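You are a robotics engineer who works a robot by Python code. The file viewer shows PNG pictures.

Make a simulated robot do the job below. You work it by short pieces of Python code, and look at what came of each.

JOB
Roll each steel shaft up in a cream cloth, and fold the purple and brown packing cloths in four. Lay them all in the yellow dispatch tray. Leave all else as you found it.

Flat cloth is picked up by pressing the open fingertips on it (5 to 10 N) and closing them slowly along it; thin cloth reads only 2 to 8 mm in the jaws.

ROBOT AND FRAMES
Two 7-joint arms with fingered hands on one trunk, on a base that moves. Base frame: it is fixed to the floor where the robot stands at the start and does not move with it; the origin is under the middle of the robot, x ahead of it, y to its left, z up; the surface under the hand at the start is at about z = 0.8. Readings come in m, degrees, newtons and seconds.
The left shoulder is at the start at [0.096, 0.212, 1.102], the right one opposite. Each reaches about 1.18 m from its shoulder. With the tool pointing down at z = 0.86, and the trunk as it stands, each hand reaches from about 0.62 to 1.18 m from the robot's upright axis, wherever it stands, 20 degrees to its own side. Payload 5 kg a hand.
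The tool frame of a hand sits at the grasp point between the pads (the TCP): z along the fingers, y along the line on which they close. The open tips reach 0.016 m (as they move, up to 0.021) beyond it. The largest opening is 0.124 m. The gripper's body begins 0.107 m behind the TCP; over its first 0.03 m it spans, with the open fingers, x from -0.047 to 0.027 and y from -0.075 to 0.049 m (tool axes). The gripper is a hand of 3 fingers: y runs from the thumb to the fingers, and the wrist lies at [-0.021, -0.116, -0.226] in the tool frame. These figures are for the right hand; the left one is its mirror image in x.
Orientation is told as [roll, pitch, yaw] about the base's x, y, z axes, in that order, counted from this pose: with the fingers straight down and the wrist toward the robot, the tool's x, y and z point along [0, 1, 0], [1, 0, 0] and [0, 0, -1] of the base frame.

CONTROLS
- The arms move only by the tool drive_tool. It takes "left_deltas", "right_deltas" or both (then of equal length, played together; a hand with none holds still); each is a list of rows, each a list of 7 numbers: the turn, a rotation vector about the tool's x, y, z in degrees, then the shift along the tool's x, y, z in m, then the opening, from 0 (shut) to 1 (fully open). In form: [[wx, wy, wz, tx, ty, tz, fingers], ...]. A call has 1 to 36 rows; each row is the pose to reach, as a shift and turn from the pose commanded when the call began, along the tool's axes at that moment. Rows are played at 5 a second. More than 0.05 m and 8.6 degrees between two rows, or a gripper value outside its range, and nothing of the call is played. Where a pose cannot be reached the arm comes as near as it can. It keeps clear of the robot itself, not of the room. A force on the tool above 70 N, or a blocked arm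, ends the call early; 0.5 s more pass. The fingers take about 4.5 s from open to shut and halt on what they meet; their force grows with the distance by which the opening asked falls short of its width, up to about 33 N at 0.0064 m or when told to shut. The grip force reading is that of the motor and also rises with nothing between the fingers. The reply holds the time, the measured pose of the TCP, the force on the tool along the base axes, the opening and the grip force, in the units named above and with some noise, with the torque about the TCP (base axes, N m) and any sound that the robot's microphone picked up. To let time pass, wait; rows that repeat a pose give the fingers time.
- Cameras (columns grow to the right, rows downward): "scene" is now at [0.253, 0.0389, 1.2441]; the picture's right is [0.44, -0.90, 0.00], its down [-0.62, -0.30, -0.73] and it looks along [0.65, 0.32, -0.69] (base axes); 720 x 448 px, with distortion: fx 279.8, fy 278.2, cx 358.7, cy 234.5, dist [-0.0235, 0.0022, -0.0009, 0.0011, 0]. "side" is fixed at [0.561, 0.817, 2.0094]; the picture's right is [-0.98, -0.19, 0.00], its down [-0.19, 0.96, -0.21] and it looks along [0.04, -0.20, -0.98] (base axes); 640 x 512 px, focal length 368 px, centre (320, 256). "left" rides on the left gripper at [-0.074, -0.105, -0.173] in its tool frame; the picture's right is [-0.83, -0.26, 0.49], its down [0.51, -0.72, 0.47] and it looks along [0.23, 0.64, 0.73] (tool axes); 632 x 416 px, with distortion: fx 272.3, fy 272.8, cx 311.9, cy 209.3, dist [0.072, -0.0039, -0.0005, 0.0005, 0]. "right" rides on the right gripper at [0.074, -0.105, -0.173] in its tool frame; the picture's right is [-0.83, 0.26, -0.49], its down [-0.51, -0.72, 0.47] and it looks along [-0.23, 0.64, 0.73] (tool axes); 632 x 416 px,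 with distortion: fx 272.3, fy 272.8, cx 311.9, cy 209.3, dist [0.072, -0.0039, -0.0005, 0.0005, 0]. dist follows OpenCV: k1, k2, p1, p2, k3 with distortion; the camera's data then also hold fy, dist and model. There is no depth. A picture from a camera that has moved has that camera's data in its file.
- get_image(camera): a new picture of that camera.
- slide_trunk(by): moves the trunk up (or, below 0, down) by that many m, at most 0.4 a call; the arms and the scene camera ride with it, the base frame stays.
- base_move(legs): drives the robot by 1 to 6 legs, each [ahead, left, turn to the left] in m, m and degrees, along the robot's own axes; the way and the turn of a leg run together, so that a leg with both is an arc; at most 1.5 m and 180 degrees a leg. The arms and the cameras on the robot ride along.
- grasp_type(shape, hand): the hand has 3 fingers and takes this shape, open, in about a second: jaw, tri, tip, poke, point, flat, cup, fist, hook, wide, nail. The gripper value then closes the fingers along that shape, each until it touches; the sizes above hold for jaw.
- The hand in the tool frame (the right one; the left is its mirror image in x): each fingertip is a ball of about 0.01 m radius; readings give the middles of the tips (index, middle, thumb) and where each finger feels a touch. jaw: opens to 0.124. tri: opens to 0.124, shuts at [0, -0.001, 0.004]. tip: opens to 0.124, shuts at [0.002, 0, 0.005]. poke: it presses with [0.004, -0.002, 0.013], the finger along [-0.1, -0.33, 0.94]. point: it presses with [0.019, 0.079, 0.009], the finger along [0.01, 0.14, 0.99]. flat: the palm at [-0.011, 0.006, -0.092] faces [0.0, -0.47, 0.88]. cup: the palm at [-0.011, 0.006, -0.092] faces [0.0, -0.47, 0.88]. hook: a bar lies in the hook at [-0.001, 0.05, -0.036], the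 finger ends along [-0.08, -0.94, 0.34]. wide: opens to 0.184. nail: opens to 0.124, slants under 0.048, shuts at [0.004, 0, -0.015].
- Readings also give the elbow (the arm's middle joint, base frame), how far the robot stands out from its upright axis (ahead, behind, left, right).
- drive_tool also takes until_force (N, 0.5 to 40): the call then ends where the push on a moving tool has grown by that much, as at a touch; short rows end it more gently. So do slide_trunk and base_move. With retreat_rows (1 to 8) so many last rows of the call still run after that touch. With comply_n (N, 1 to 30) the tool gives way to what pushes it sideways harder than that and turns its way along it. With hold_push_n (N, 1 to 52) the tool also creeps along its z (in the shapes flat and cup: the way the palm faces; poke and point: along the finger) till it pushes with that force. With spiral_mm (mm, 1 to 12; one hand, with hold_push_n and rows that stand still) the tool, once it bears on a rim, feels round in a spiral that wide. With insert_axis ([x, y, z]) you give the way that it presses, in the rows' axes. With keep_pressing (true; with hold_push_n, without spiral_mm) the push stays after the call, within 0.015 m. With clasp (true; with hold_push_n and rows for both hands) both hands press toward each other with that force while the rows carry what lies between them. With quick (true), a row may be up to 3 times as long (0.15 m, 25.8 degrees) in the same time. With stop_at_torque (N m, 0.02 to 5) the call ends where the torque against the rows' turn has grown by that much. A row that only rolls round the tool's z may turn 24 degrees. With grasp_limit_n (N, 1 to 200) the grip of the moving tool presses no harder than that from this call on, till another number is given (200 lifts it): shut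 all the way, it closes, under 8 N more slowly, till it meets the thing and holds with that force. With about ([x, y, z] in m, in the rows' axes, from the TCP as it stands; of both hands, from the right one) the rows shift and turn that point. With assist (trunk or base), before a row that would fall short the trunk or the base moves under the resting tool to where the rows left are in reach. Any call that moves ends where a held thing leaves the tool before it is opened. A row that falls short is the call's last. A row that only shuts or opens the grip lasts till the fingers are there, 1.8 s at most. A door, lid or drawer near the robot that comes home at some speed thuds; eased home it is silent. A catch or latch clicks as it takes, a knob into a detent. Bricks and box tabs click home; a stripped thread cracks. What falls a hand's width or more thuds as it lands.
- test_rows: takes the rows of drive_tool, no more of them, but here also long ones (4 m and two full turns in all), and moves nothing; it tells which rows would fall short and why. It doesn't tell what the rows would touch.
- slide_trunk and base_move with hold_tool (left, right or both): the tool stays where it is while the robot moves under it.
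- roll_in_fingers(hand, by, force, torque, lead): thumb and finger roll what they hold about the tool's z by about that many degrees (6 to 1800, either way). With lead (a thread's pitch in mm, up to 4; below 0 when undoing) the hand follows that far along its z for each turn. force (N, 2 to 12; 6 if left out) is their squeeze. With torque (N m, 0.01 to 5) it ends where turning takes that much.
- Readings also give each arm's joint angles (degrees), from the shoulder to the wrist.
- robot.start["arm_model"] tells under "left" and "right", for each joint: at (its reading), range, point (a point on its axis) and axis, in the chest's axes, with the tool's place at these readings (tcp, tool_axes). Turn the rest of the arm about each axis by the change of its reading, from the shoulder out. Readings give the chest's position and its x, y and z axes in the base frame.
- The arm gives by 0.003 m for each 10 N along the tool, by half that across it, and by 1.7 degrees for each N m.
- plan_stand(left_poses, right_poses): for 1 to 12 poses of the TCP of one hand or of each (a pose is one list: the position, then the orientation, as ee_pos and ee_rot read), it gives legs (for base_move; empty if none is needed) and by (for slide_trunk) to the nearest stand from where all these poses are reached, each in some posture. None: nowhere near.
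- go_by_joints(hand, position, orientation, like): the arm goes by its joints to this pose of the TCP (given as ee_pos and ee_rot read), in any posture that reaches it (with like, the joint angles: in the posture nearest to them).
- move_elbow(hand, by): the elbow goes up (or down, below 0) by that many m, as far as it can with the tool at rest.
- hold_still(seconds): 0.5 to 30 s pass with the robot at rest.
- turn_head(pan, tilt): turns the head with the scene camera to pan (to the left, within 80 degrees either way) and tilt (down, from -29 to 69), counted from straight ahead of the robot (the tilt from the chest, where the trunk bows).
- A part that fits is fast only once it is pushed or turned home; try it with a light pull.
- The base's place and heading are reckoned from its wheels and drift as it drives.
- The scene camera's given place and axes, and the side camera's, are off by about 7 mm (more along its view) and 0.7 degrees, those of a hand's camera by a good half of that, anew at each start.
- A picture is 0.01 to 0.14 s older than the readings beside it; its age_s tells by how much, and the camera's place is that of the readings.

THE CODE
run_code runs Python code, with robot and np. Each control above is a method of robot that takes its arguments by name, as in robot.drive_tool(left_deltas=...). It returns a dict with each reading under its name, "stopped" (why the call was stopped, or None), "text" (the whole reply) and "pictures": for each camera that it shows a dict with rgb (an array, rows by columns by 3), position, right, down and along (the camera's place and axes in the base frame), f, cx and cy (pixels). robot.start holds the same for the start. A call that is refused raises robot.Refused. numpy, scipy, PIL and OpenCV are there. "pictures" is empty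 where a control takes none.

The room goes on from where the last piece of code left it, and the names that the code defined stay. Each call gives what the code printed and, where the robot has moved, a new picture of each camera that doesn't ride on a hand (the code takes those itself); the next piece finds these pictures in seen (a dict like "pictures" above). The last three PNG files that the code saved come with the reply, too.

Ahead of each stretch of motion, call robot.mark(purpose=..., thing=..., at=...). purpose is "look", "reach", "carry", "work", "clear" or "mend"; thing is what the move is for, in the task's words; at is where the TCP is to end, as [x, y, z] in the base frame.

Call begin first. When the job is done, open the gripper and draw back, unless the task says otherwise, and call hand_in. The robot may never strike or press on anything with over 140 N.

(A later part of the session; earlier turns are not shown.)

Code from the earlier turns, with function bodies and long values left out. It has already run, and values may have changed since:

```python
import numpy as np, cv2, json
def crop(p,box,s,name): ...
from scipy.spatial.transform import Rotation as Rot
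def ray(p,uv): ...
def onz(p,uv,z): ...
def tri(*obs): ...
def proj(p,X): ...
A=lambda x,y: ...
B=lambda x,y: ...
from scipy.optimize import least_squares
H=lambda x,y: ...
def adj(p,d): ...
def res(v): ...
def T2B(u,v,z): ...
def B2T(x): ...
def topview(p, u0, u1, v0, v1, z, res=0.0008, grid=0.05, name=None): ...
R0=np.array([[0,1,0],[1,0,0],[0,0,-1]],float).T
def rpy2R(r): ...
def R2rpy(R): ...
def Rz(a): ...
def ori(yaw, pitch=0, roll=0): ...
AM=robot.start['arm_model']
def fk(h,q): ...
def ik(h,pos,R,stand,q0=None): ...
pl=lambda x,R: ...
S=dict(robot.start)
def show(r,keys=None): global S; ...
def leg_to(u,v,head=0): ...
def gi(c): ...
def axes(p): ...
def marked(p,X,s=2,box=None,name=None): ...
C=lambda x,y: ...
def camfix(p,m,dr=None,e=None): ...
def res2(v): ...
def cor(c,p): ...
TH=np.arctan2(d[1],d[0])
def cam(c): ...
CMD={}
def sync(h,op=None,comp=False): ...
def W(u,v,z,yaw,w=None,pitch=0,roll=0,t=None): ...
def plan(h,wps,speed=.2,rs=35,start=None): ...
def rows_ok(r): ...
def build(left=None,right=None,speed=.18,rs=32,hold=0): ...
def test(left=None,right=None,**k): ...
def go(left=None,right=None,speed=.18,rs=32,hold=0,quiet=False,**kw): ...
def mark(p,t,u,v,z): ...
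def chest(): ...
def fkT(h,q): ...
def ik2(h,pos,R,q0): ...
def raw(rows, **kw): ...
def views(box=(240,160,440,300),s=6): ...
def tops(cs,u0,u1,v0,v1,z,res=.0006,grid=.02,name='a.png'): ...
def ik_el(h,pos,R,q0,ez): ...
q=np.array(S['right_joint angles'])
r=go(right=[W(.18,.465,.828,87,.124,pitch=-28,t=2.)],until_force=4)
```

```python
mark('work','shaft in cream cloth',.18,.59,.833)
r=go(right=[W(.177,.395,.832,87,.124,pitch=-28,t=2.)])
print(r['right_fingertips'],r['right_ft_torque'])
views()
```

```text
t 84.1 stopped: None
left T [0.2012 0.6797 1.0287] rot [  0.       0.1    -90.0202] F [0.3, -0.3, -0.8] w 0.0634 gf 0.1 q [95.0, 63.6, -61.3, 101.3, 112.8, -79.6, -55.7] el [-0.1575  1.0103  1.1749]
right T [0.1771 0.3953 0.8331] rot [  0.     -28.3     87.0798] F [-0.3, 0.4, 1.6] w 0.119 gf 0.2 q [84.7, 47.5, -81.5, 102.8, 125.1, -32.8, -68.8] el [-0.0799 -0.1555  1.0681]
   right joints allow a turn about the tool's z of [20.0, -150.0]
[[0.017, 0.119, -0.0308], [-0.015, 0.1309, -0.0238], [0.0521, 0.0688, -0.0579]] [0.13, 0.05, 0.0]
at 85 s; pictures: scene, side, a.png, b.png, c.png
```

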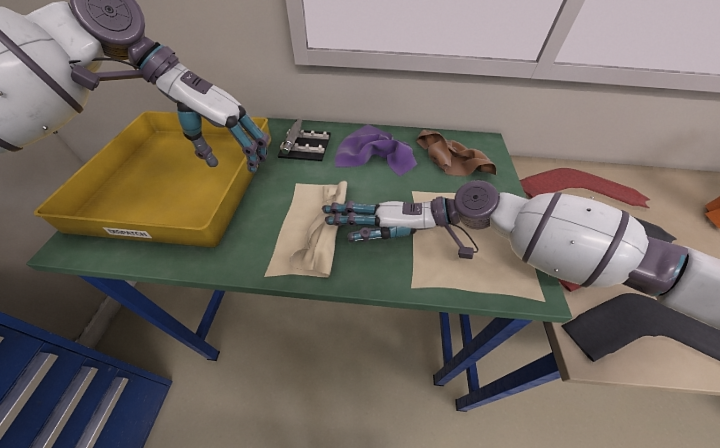

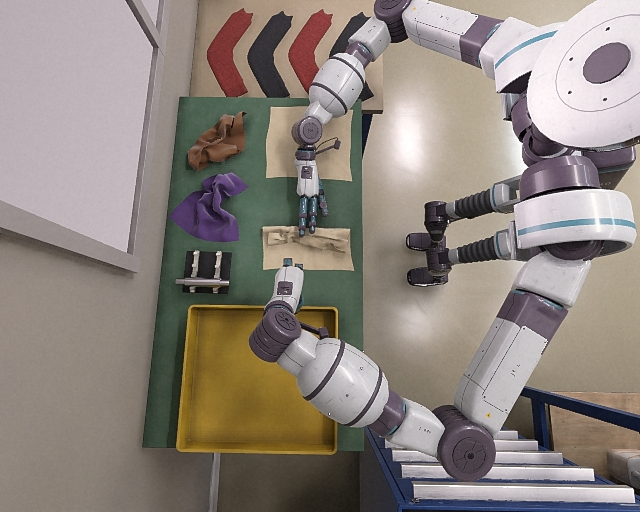

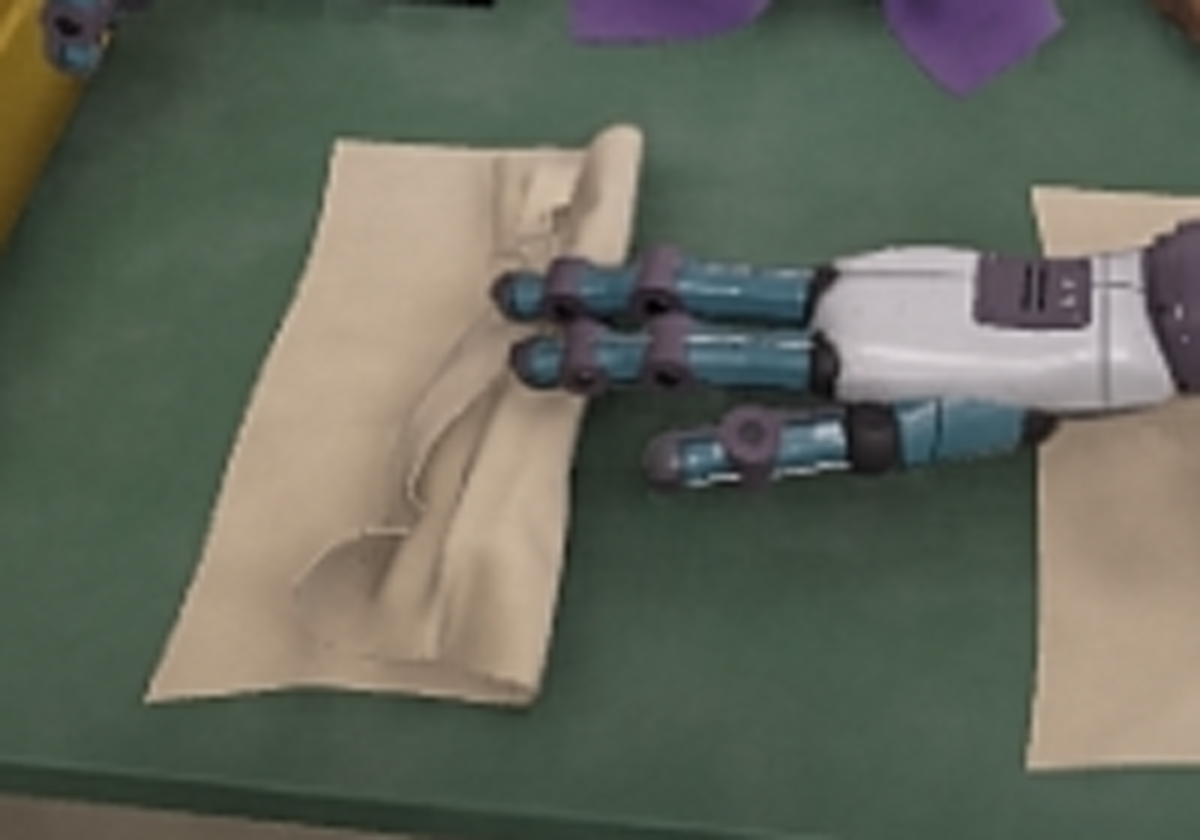

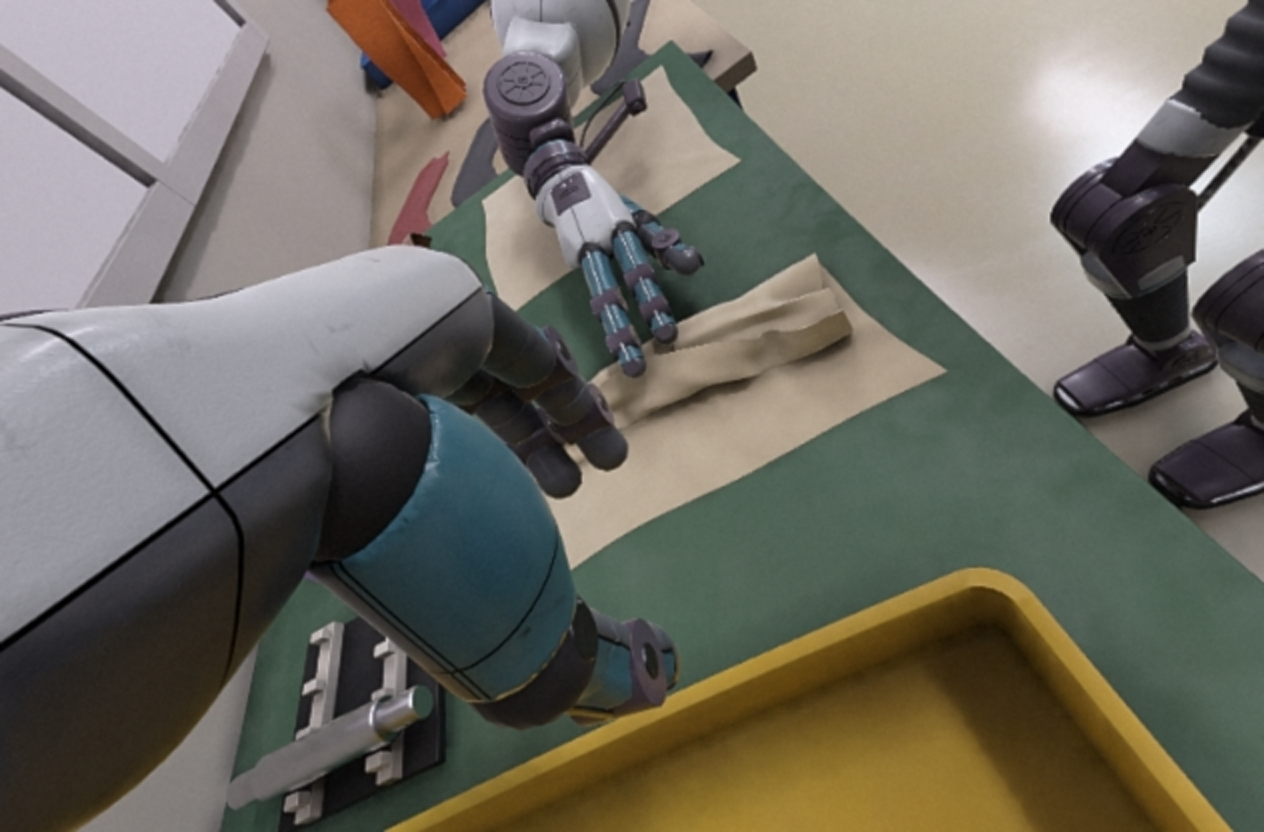

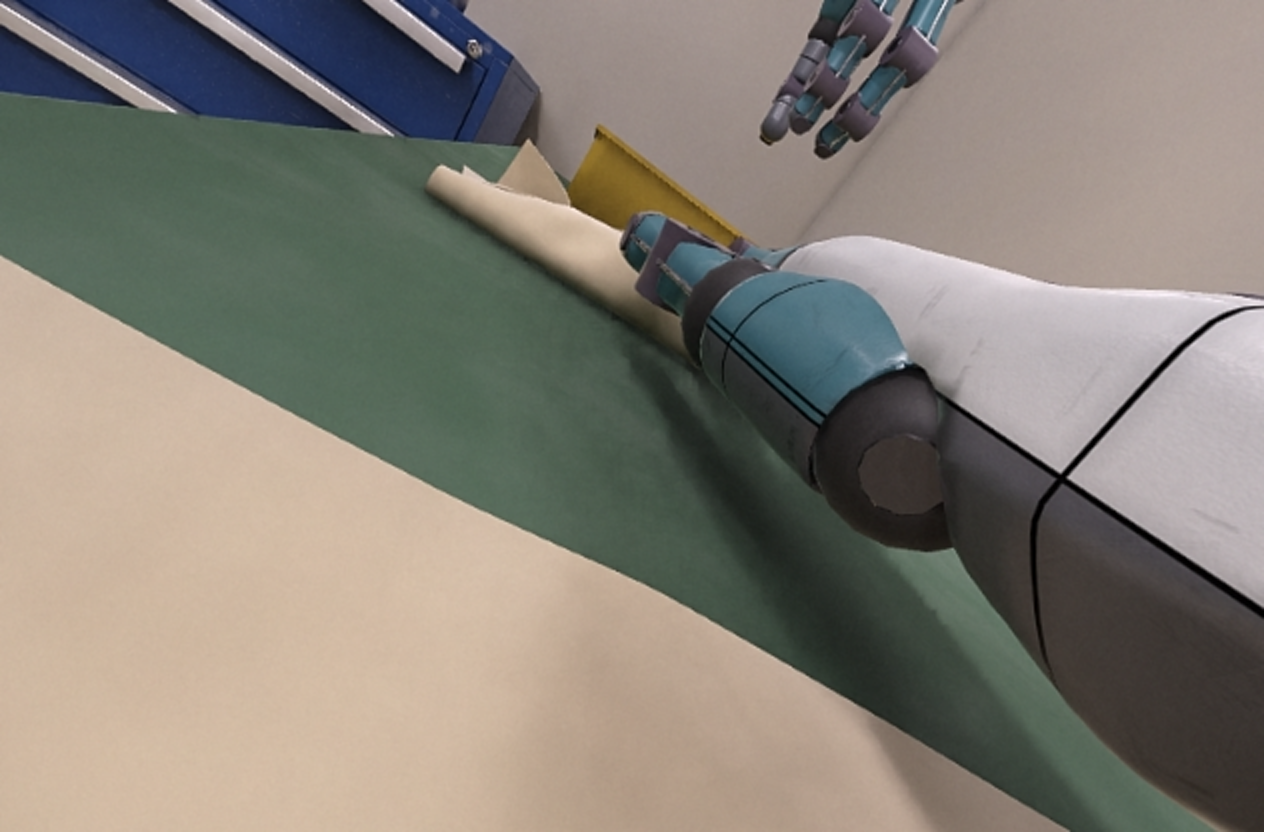

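```python
def FW(u,v,z,yaw,rho=9,pitch=-28,t=None):
    # (u,v,z): the point of the finger plane above the TCP
    R=Rz(yaw+np.degrees(TH))@Rot.from_euler('x',rho,degrees=True).as_matrix()@Rot.from_euler('y',pitch,degrees=True).as_matrix()@R0
    return dict(p=T2B(u,v,z)-R@(np.array([0,.469,-.883])*.08),R=R,o=1.,t=t)
r=go(right=[FW(.178,.425,.912,88,9,t=1.),FW(.18,.50,.912,88,9,t=2.)])
print(r['right_fingertips'],r['right_ft_torque'])
views()
```

```text
t 92.3 stopped: None
left T [0.2015 0.6798 1.0285] rot [  0.       0.1    -90.0202] F [0.0, -0.4, -0.6] w 0.0634 gf 0.0 q [95.1, 63.6, -61.2, 101.3, 112.8, -79.6, -55.6] el [-0.156   1.0102  1.175 ]
right T [0.1683 0.5002 0.833 ] rot [ 10.1    -27.6     83.1798] F [0.2, 0.2, 0.0] w 0.119 gf 0.1 q [89.7, 36.4, -87.5, 98.1, 124.4, -30.7, -56.7] el [-0.0172 -0.0824  1.065 ]
   right joints allow a turn about the tool's z of [20.0, -150.0]
[[0.0158, 0.118, -0.0312], [-0.015, 0.1309, -0.0238], [0.0521, 0.0688, -0.0579]] [0.01, 0.04, 0.03]
at 92 s; pictures: scene, side, a.png, b.png, c.png
```

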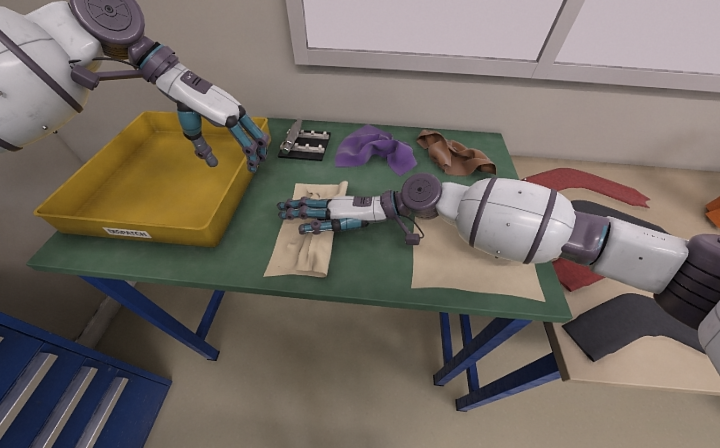

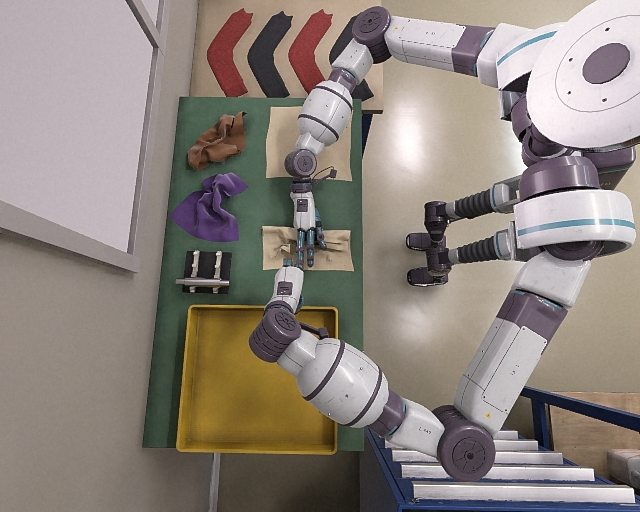

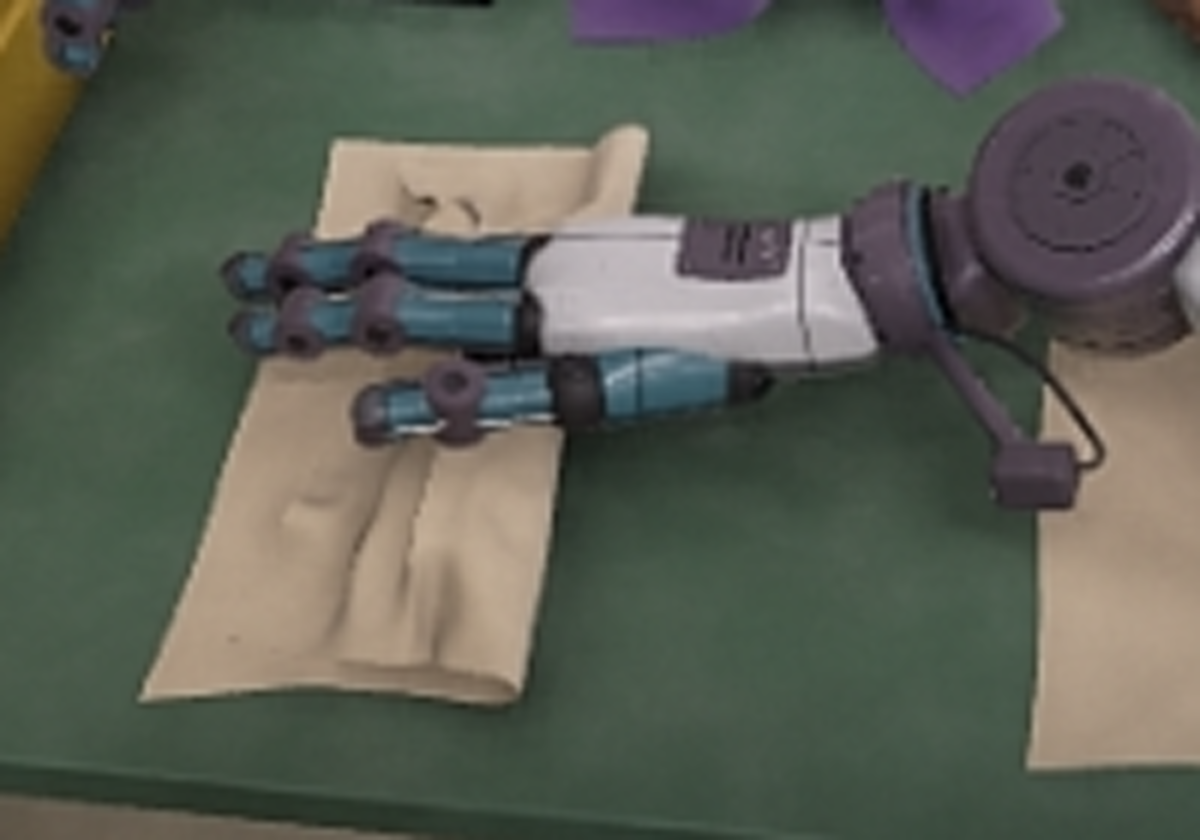

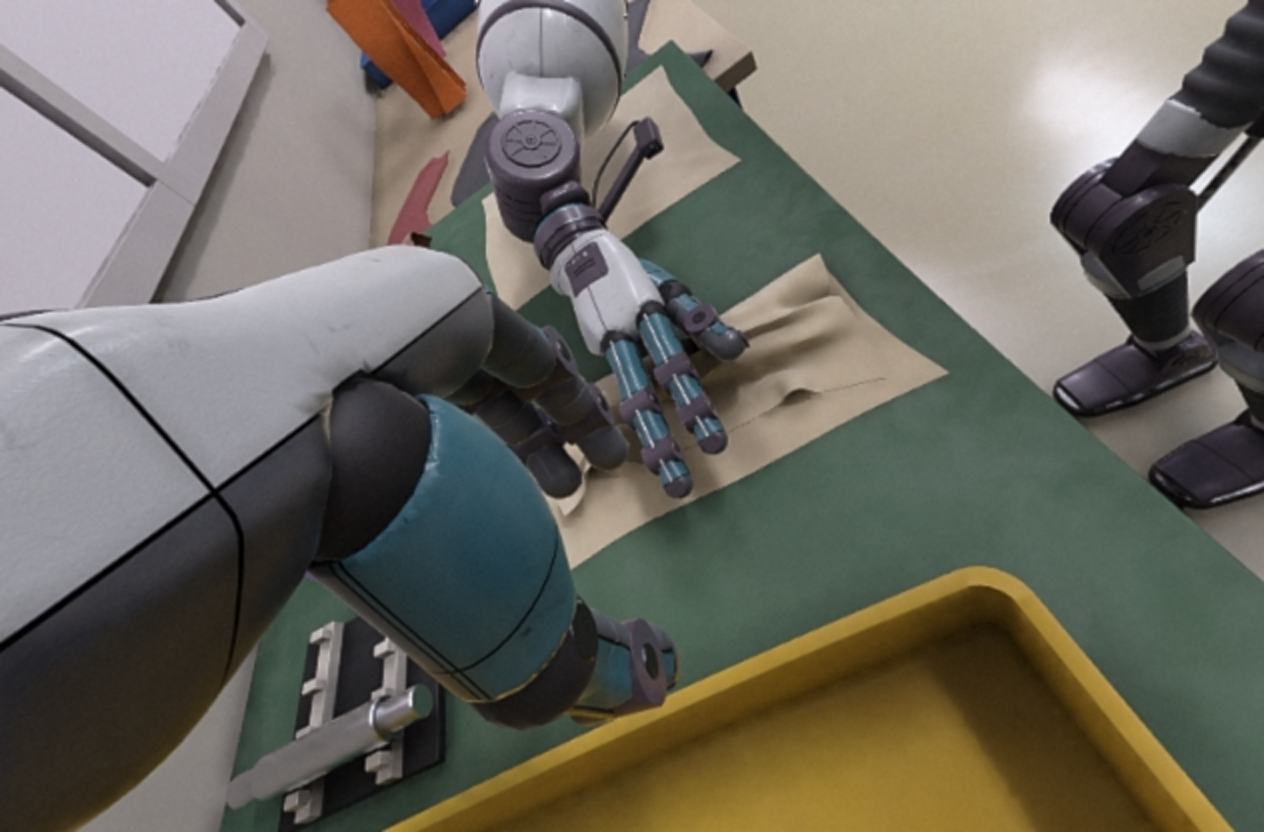

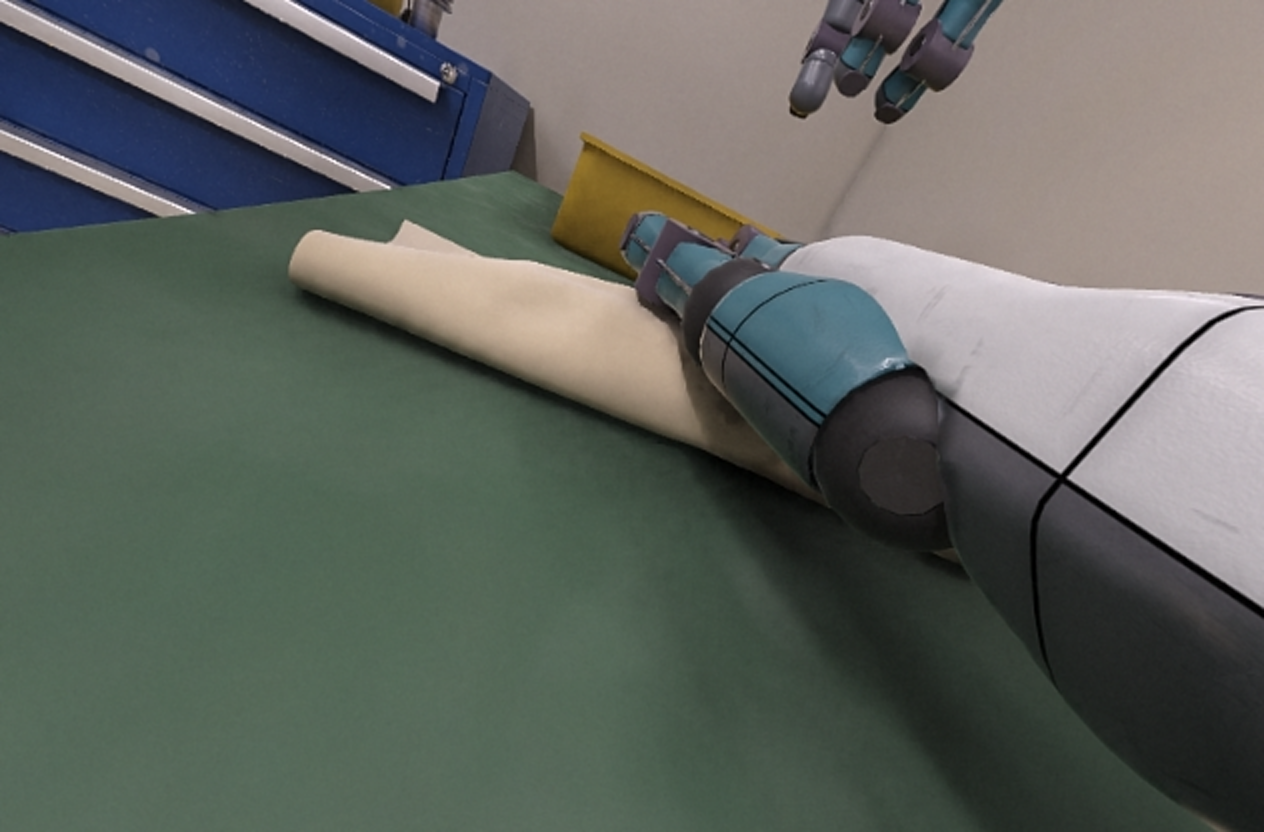

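```python
mark('mend','shaft in cream cloth',.177,.385,.83)
r=go(right=[FW(.18,.50,.912,88,3,t=1.),FW(.18,.50,.912,88,3,t=.6),FW(.177,.385,.912,88,3,t=3.)],hold_push_n=6)
print(r['right_fingertips'],r['right_ft_torque'])
views()
```

```text
t 97.4 stopped: None
left T [0.2009 0.6795 1.0289] rot [  0.1      0.1    -90.0202] F [0.1, -0.2, -0.4] w 0.0634 gf 0.1 q [95.1, 63.6, -61.2, 101.3, 112.8, -79.6, -55.6] el [-0.1572  1.0104  1.1749]
right T [0.1723 0.385  0.8258] rot [  3.2    -28.6     86.4798] F [-0.9, 0.6, 7.1] w 0.0 gf 0.1 q [81.5, 47.4, -77.8, 101.2, 125.9, -37.1, -69.1] el [-0.089  -0.1557  1.053 ]
   right joints allow a turn about the tool's z of [20.0, -140.0]
[[0.0165, 0.1215, -0.0337], [-0.0147, 0.1316, -0.0248], [0.0535, 0.0689, -0.0576]] [0.25, 0.01, 0.06]
at 99 s; pictures: scene, side, a.png, b.png, c.png
```

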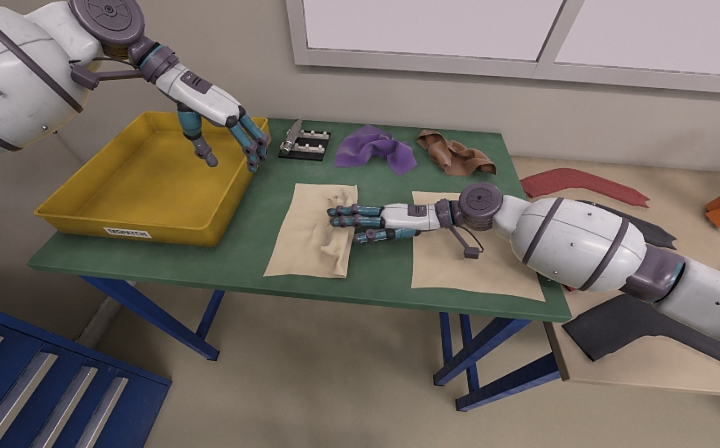

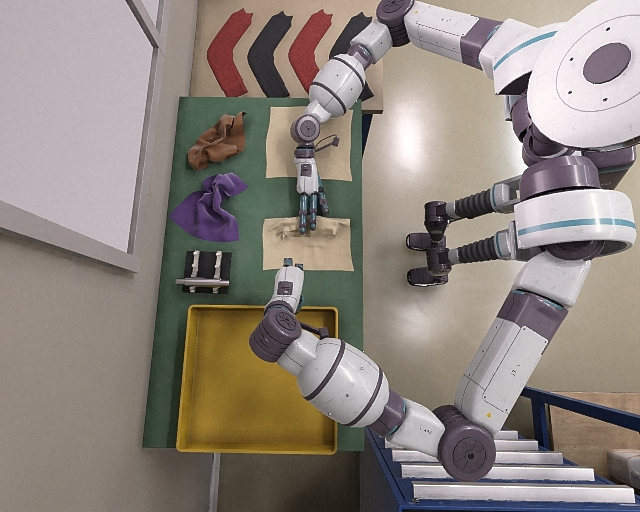

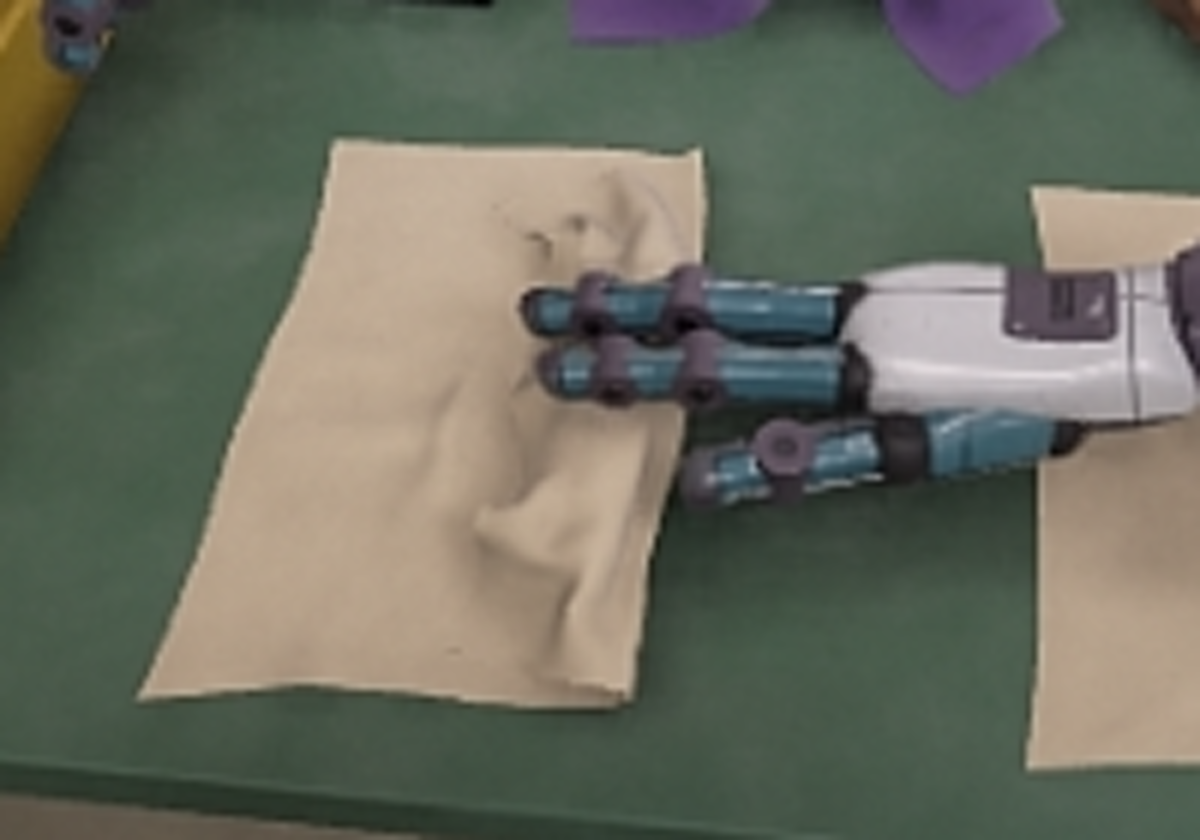

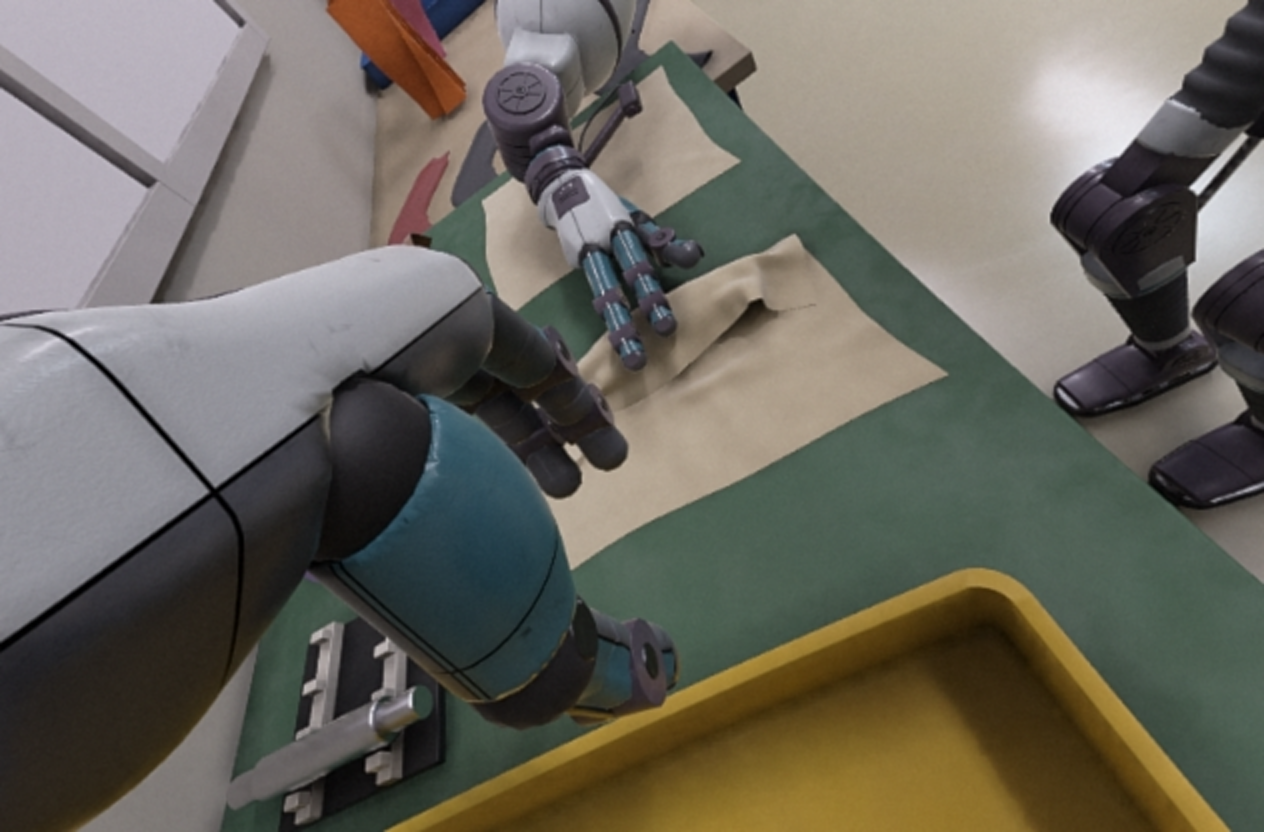

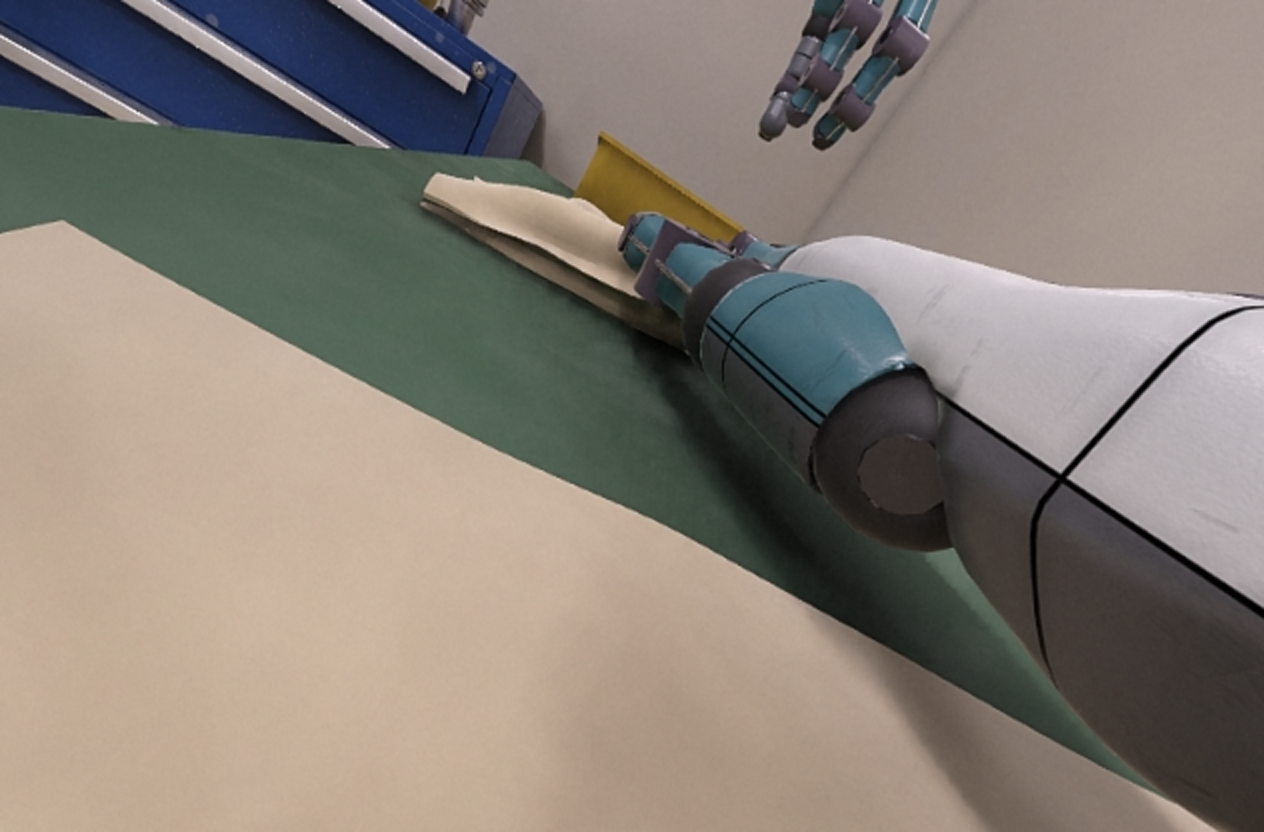

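```python
tops(['scene','left','side'],.01,.34,.38,.64,.893,.0005)
marked(cam('left'),None,5,(250,100,490,260),'b.png');
```

```text
at 103 s; pictures: a.png, b.png
```

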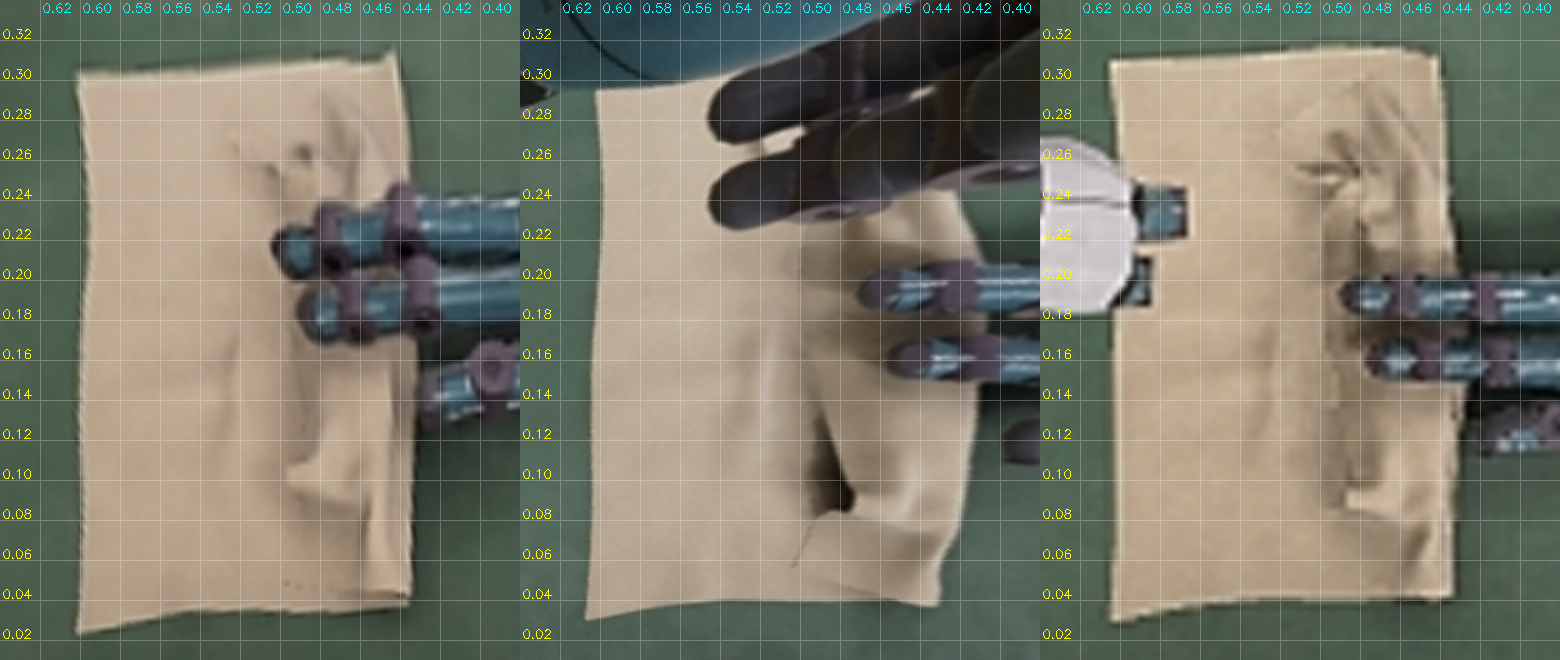

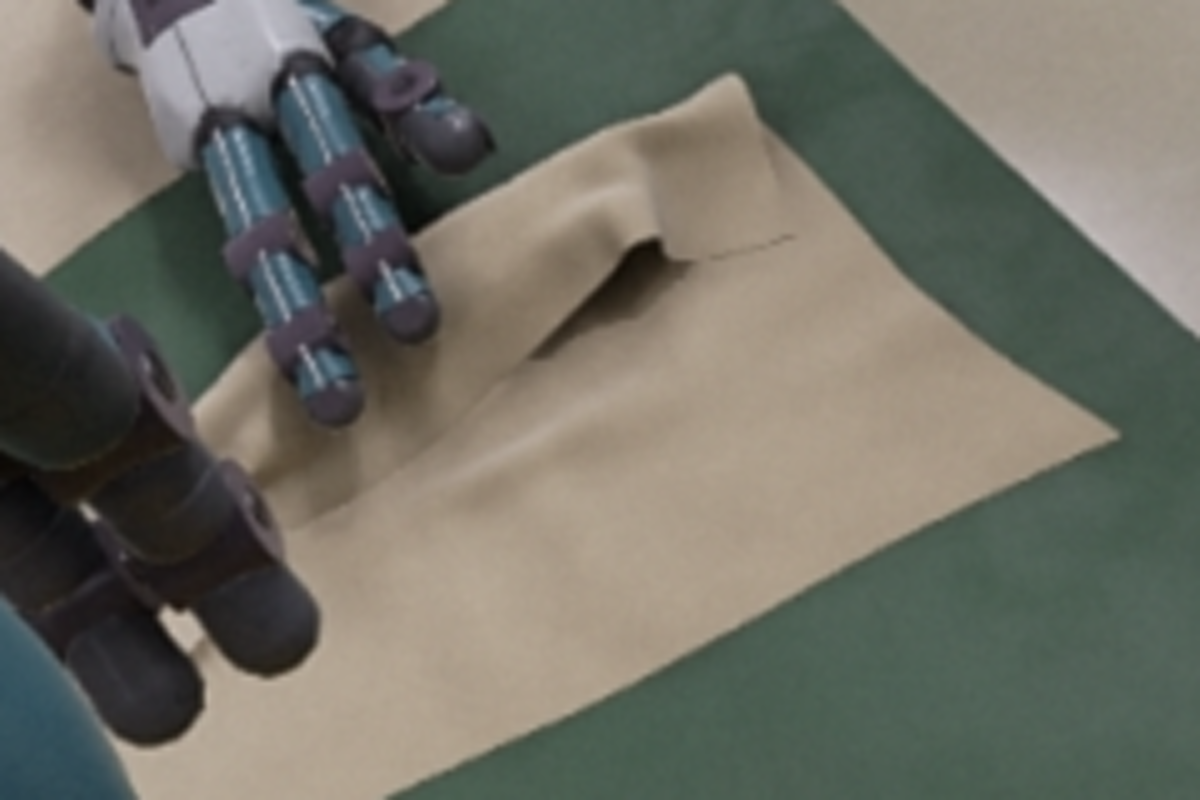

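```python
mark('work','shaft in cream cloth',.175,.59,.83)
def zc(h='right'): return float((CMD[h][0]+CMD[h][1]@(np.array([0,.469,-.883])*.08))[2])
z=zc();print(z)
r=go(right=[FW(.18,.485,z,88,3,t=2.6)],hold_push_n=6)
print(r['right_fingertips'],r['right_ft_torque'])
views()
```

```text
0.9035463729745012
t 106.0 stopped: None
left T [0.2013 0.6799 1.0287] rot [  0.       0.1    -90.0202] F [0.2, -0.2, -0.5] w 0.0634 gf 0.1 q [95.1, 63.6, -61.2, 101.3, 112.8, -79.6, -55.6] el [-0.1562  1.0101  1.1751]
right T [0.1761 0.4851 0.8204] rot [  3.6    -28.2     86.2798] F [0.3, -0.4, 2.9] w 0.119 gf 0.1 q [83.9, 37.7, -81.2, 98.8, 117.1, -32.0, -58.7] el [-0.0399 -0.0915  1.036 ]
   right joints allow a turn about the tool's z of [10.0, -150.0]
[[0.0172, 0.1187, -0.0305], [-0.0154, 0.1302, -0.0239], [0.0535, 0.0689, -0.0576]] [0.23, 0.16, 0.12]
at 107 s; pictures: scene, side, a.png, b.png, c.png
```

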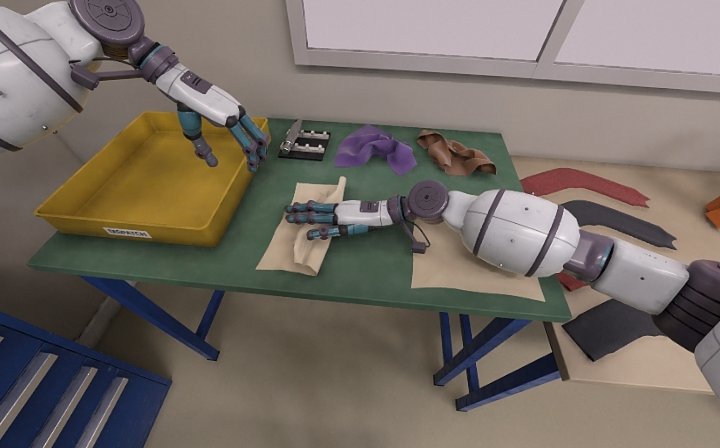

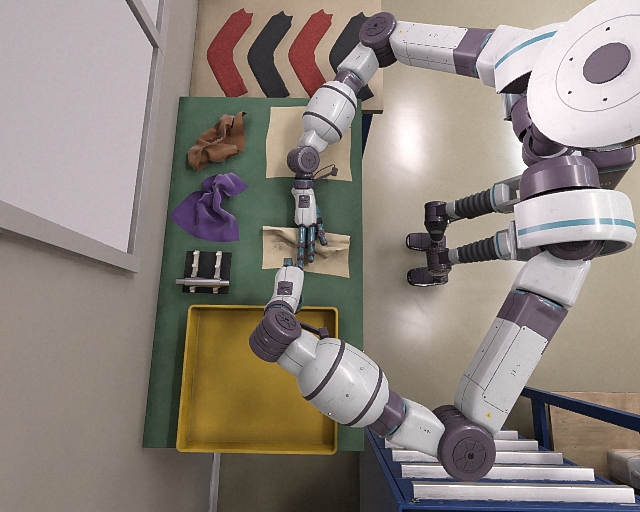

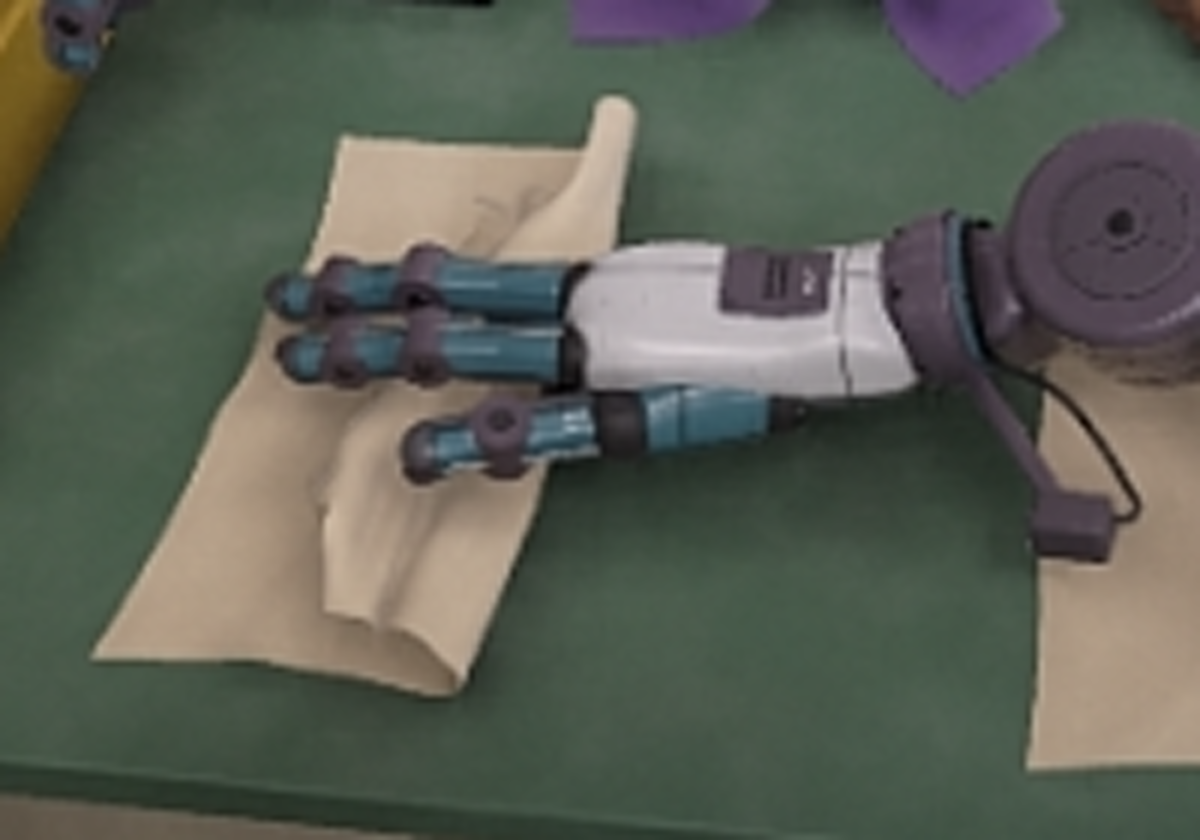

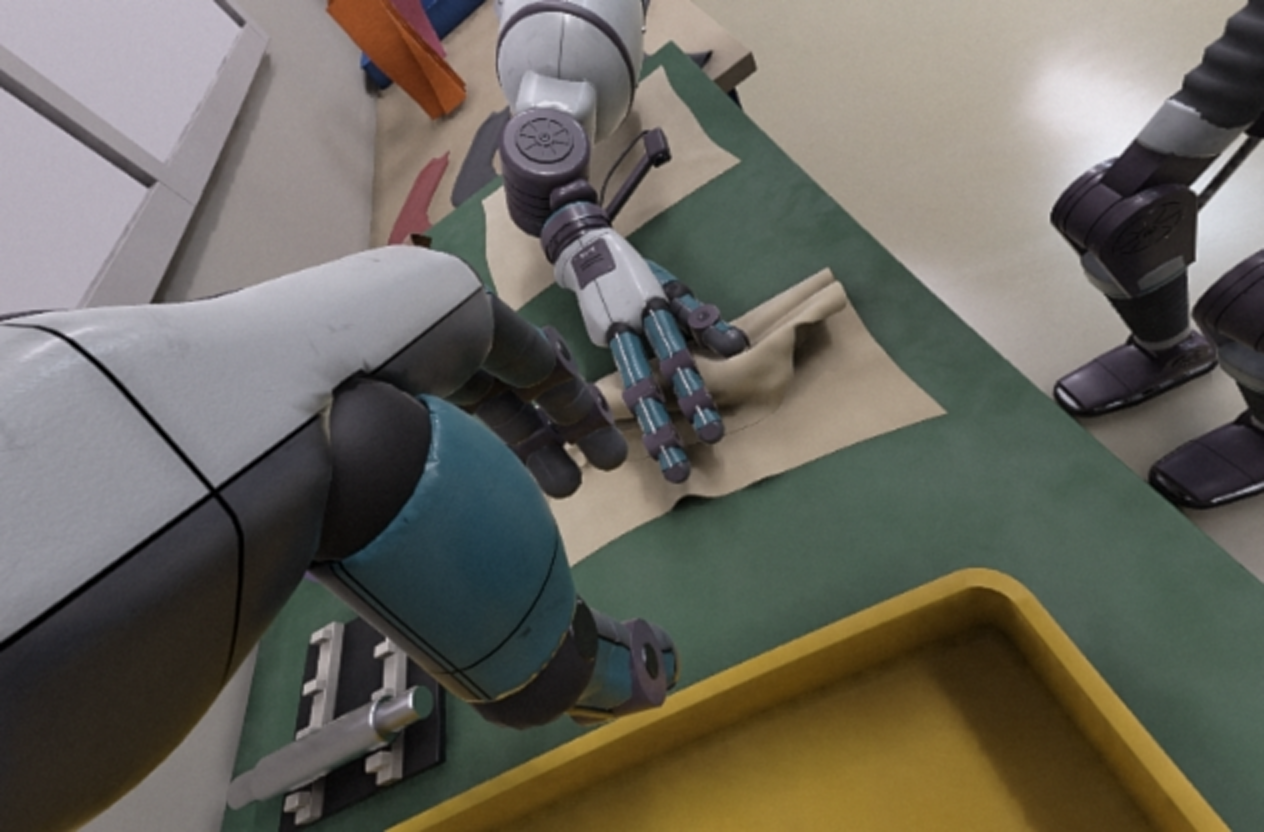

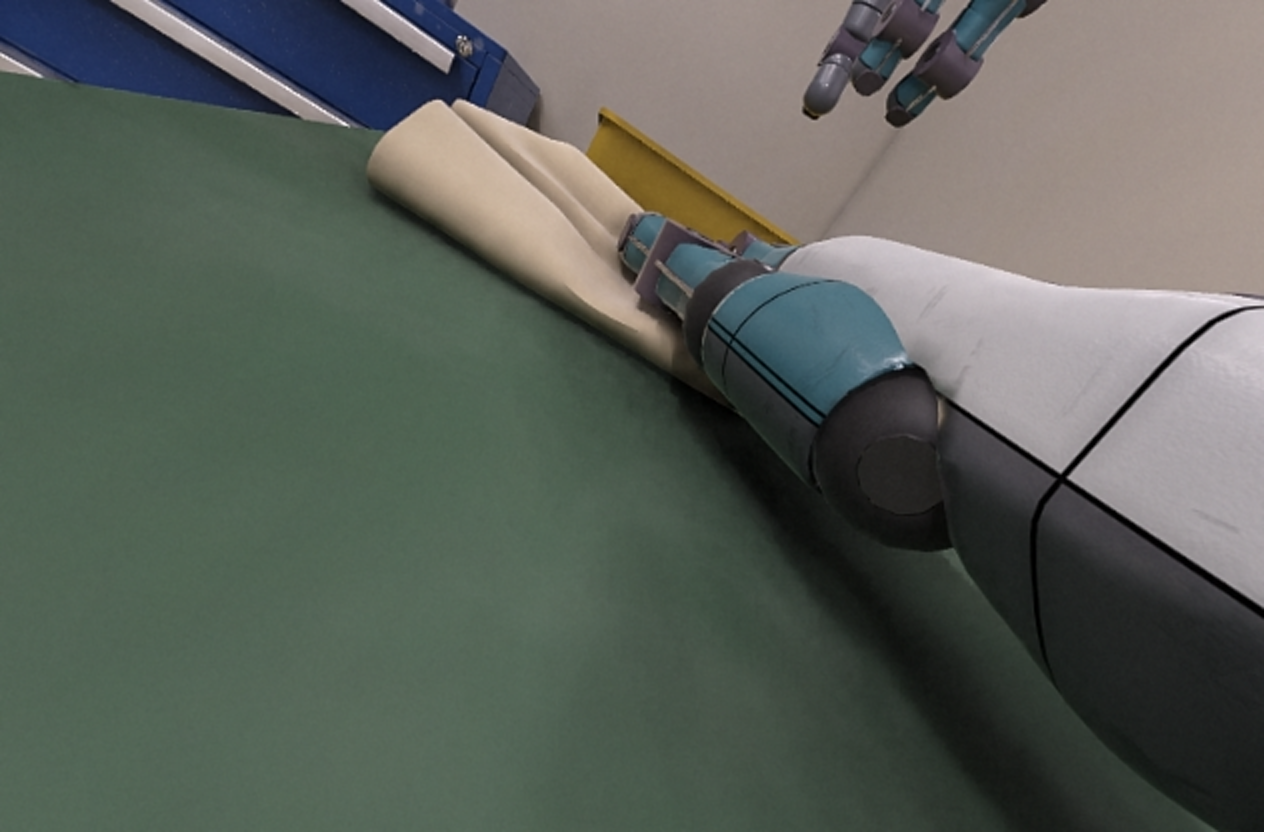

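```python
tops(['scene','left','side'],.01,.34,.42,.68,.893,.0005)
marked(cam('left'),None,5,(250,110,490,290),'b.png');
print(S['text'])
```

```text
time_s: 106.0
left_ee_pos: [0.651, 0.7087, 1.0287]
left_ee_rot: [0.0, 0.1, -79.9]
left_ft_force: [0.2, -0.2, -0.5]
left_ft_torque: [-0.03, 0.05, -0.03]
left_grip_width: 0.0634
left_grip_force: 0.1
left_shape: jaw
left_fingertips: [[-0.0098, 0.0421, 0.0046], [0.0161, 0.042, 0.0056], [0.0001, -0.0434, 0.0041]]
left_joint angles: [95.1, 63.6, -61.2, 101.3, 112.8, -79.6, -55.6]
left_elbow: [0.241, 0.971, 1.1751]
right_ee_pos: [0.6604, 0.5125, 0.8204]
right_ee_rot: [3.6, -28.2, 96.4]
right_ft_force: [0.3, -0.4, 2.9]
right_ft_torque: [0.23, 0.16, 0.12]
right_grip_width: 0.119
right_grip_force: 0.1
right_shape: flat
right_fingertips: [[0.0172, 0.1187, -0.0305], [-0.0154, 0.1302, -0.0239], [0.0535, 0.0689, -0.0576]]
right_joint angles: [83.9, 37.7, -81.2, 98.8, 117.1, -32.0, -58.7]
right_elbow: [0.5491, -0.0931, 1.036]
right joints allow a turn about the tool's z of: [10.0, -150.0]
trunk travel left (down, up): [-0.441, 0.123]
robot x, y, heading: [0.0611, 0.3035, 10.7]
stands out: [0.74, 0.26, 0.72, 0.56]
chest position: [0.1103, 0.3103, 1.256]
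chest axes: [[0.8797, 0.163, -0.4466], [-0.1822, 0.9833, -0.0001], [0.4392, 0.0815, 0.8947]]
head pan, tilt: [5.1, 52.0]
at 107 s; pictures: a.png, b.png
```

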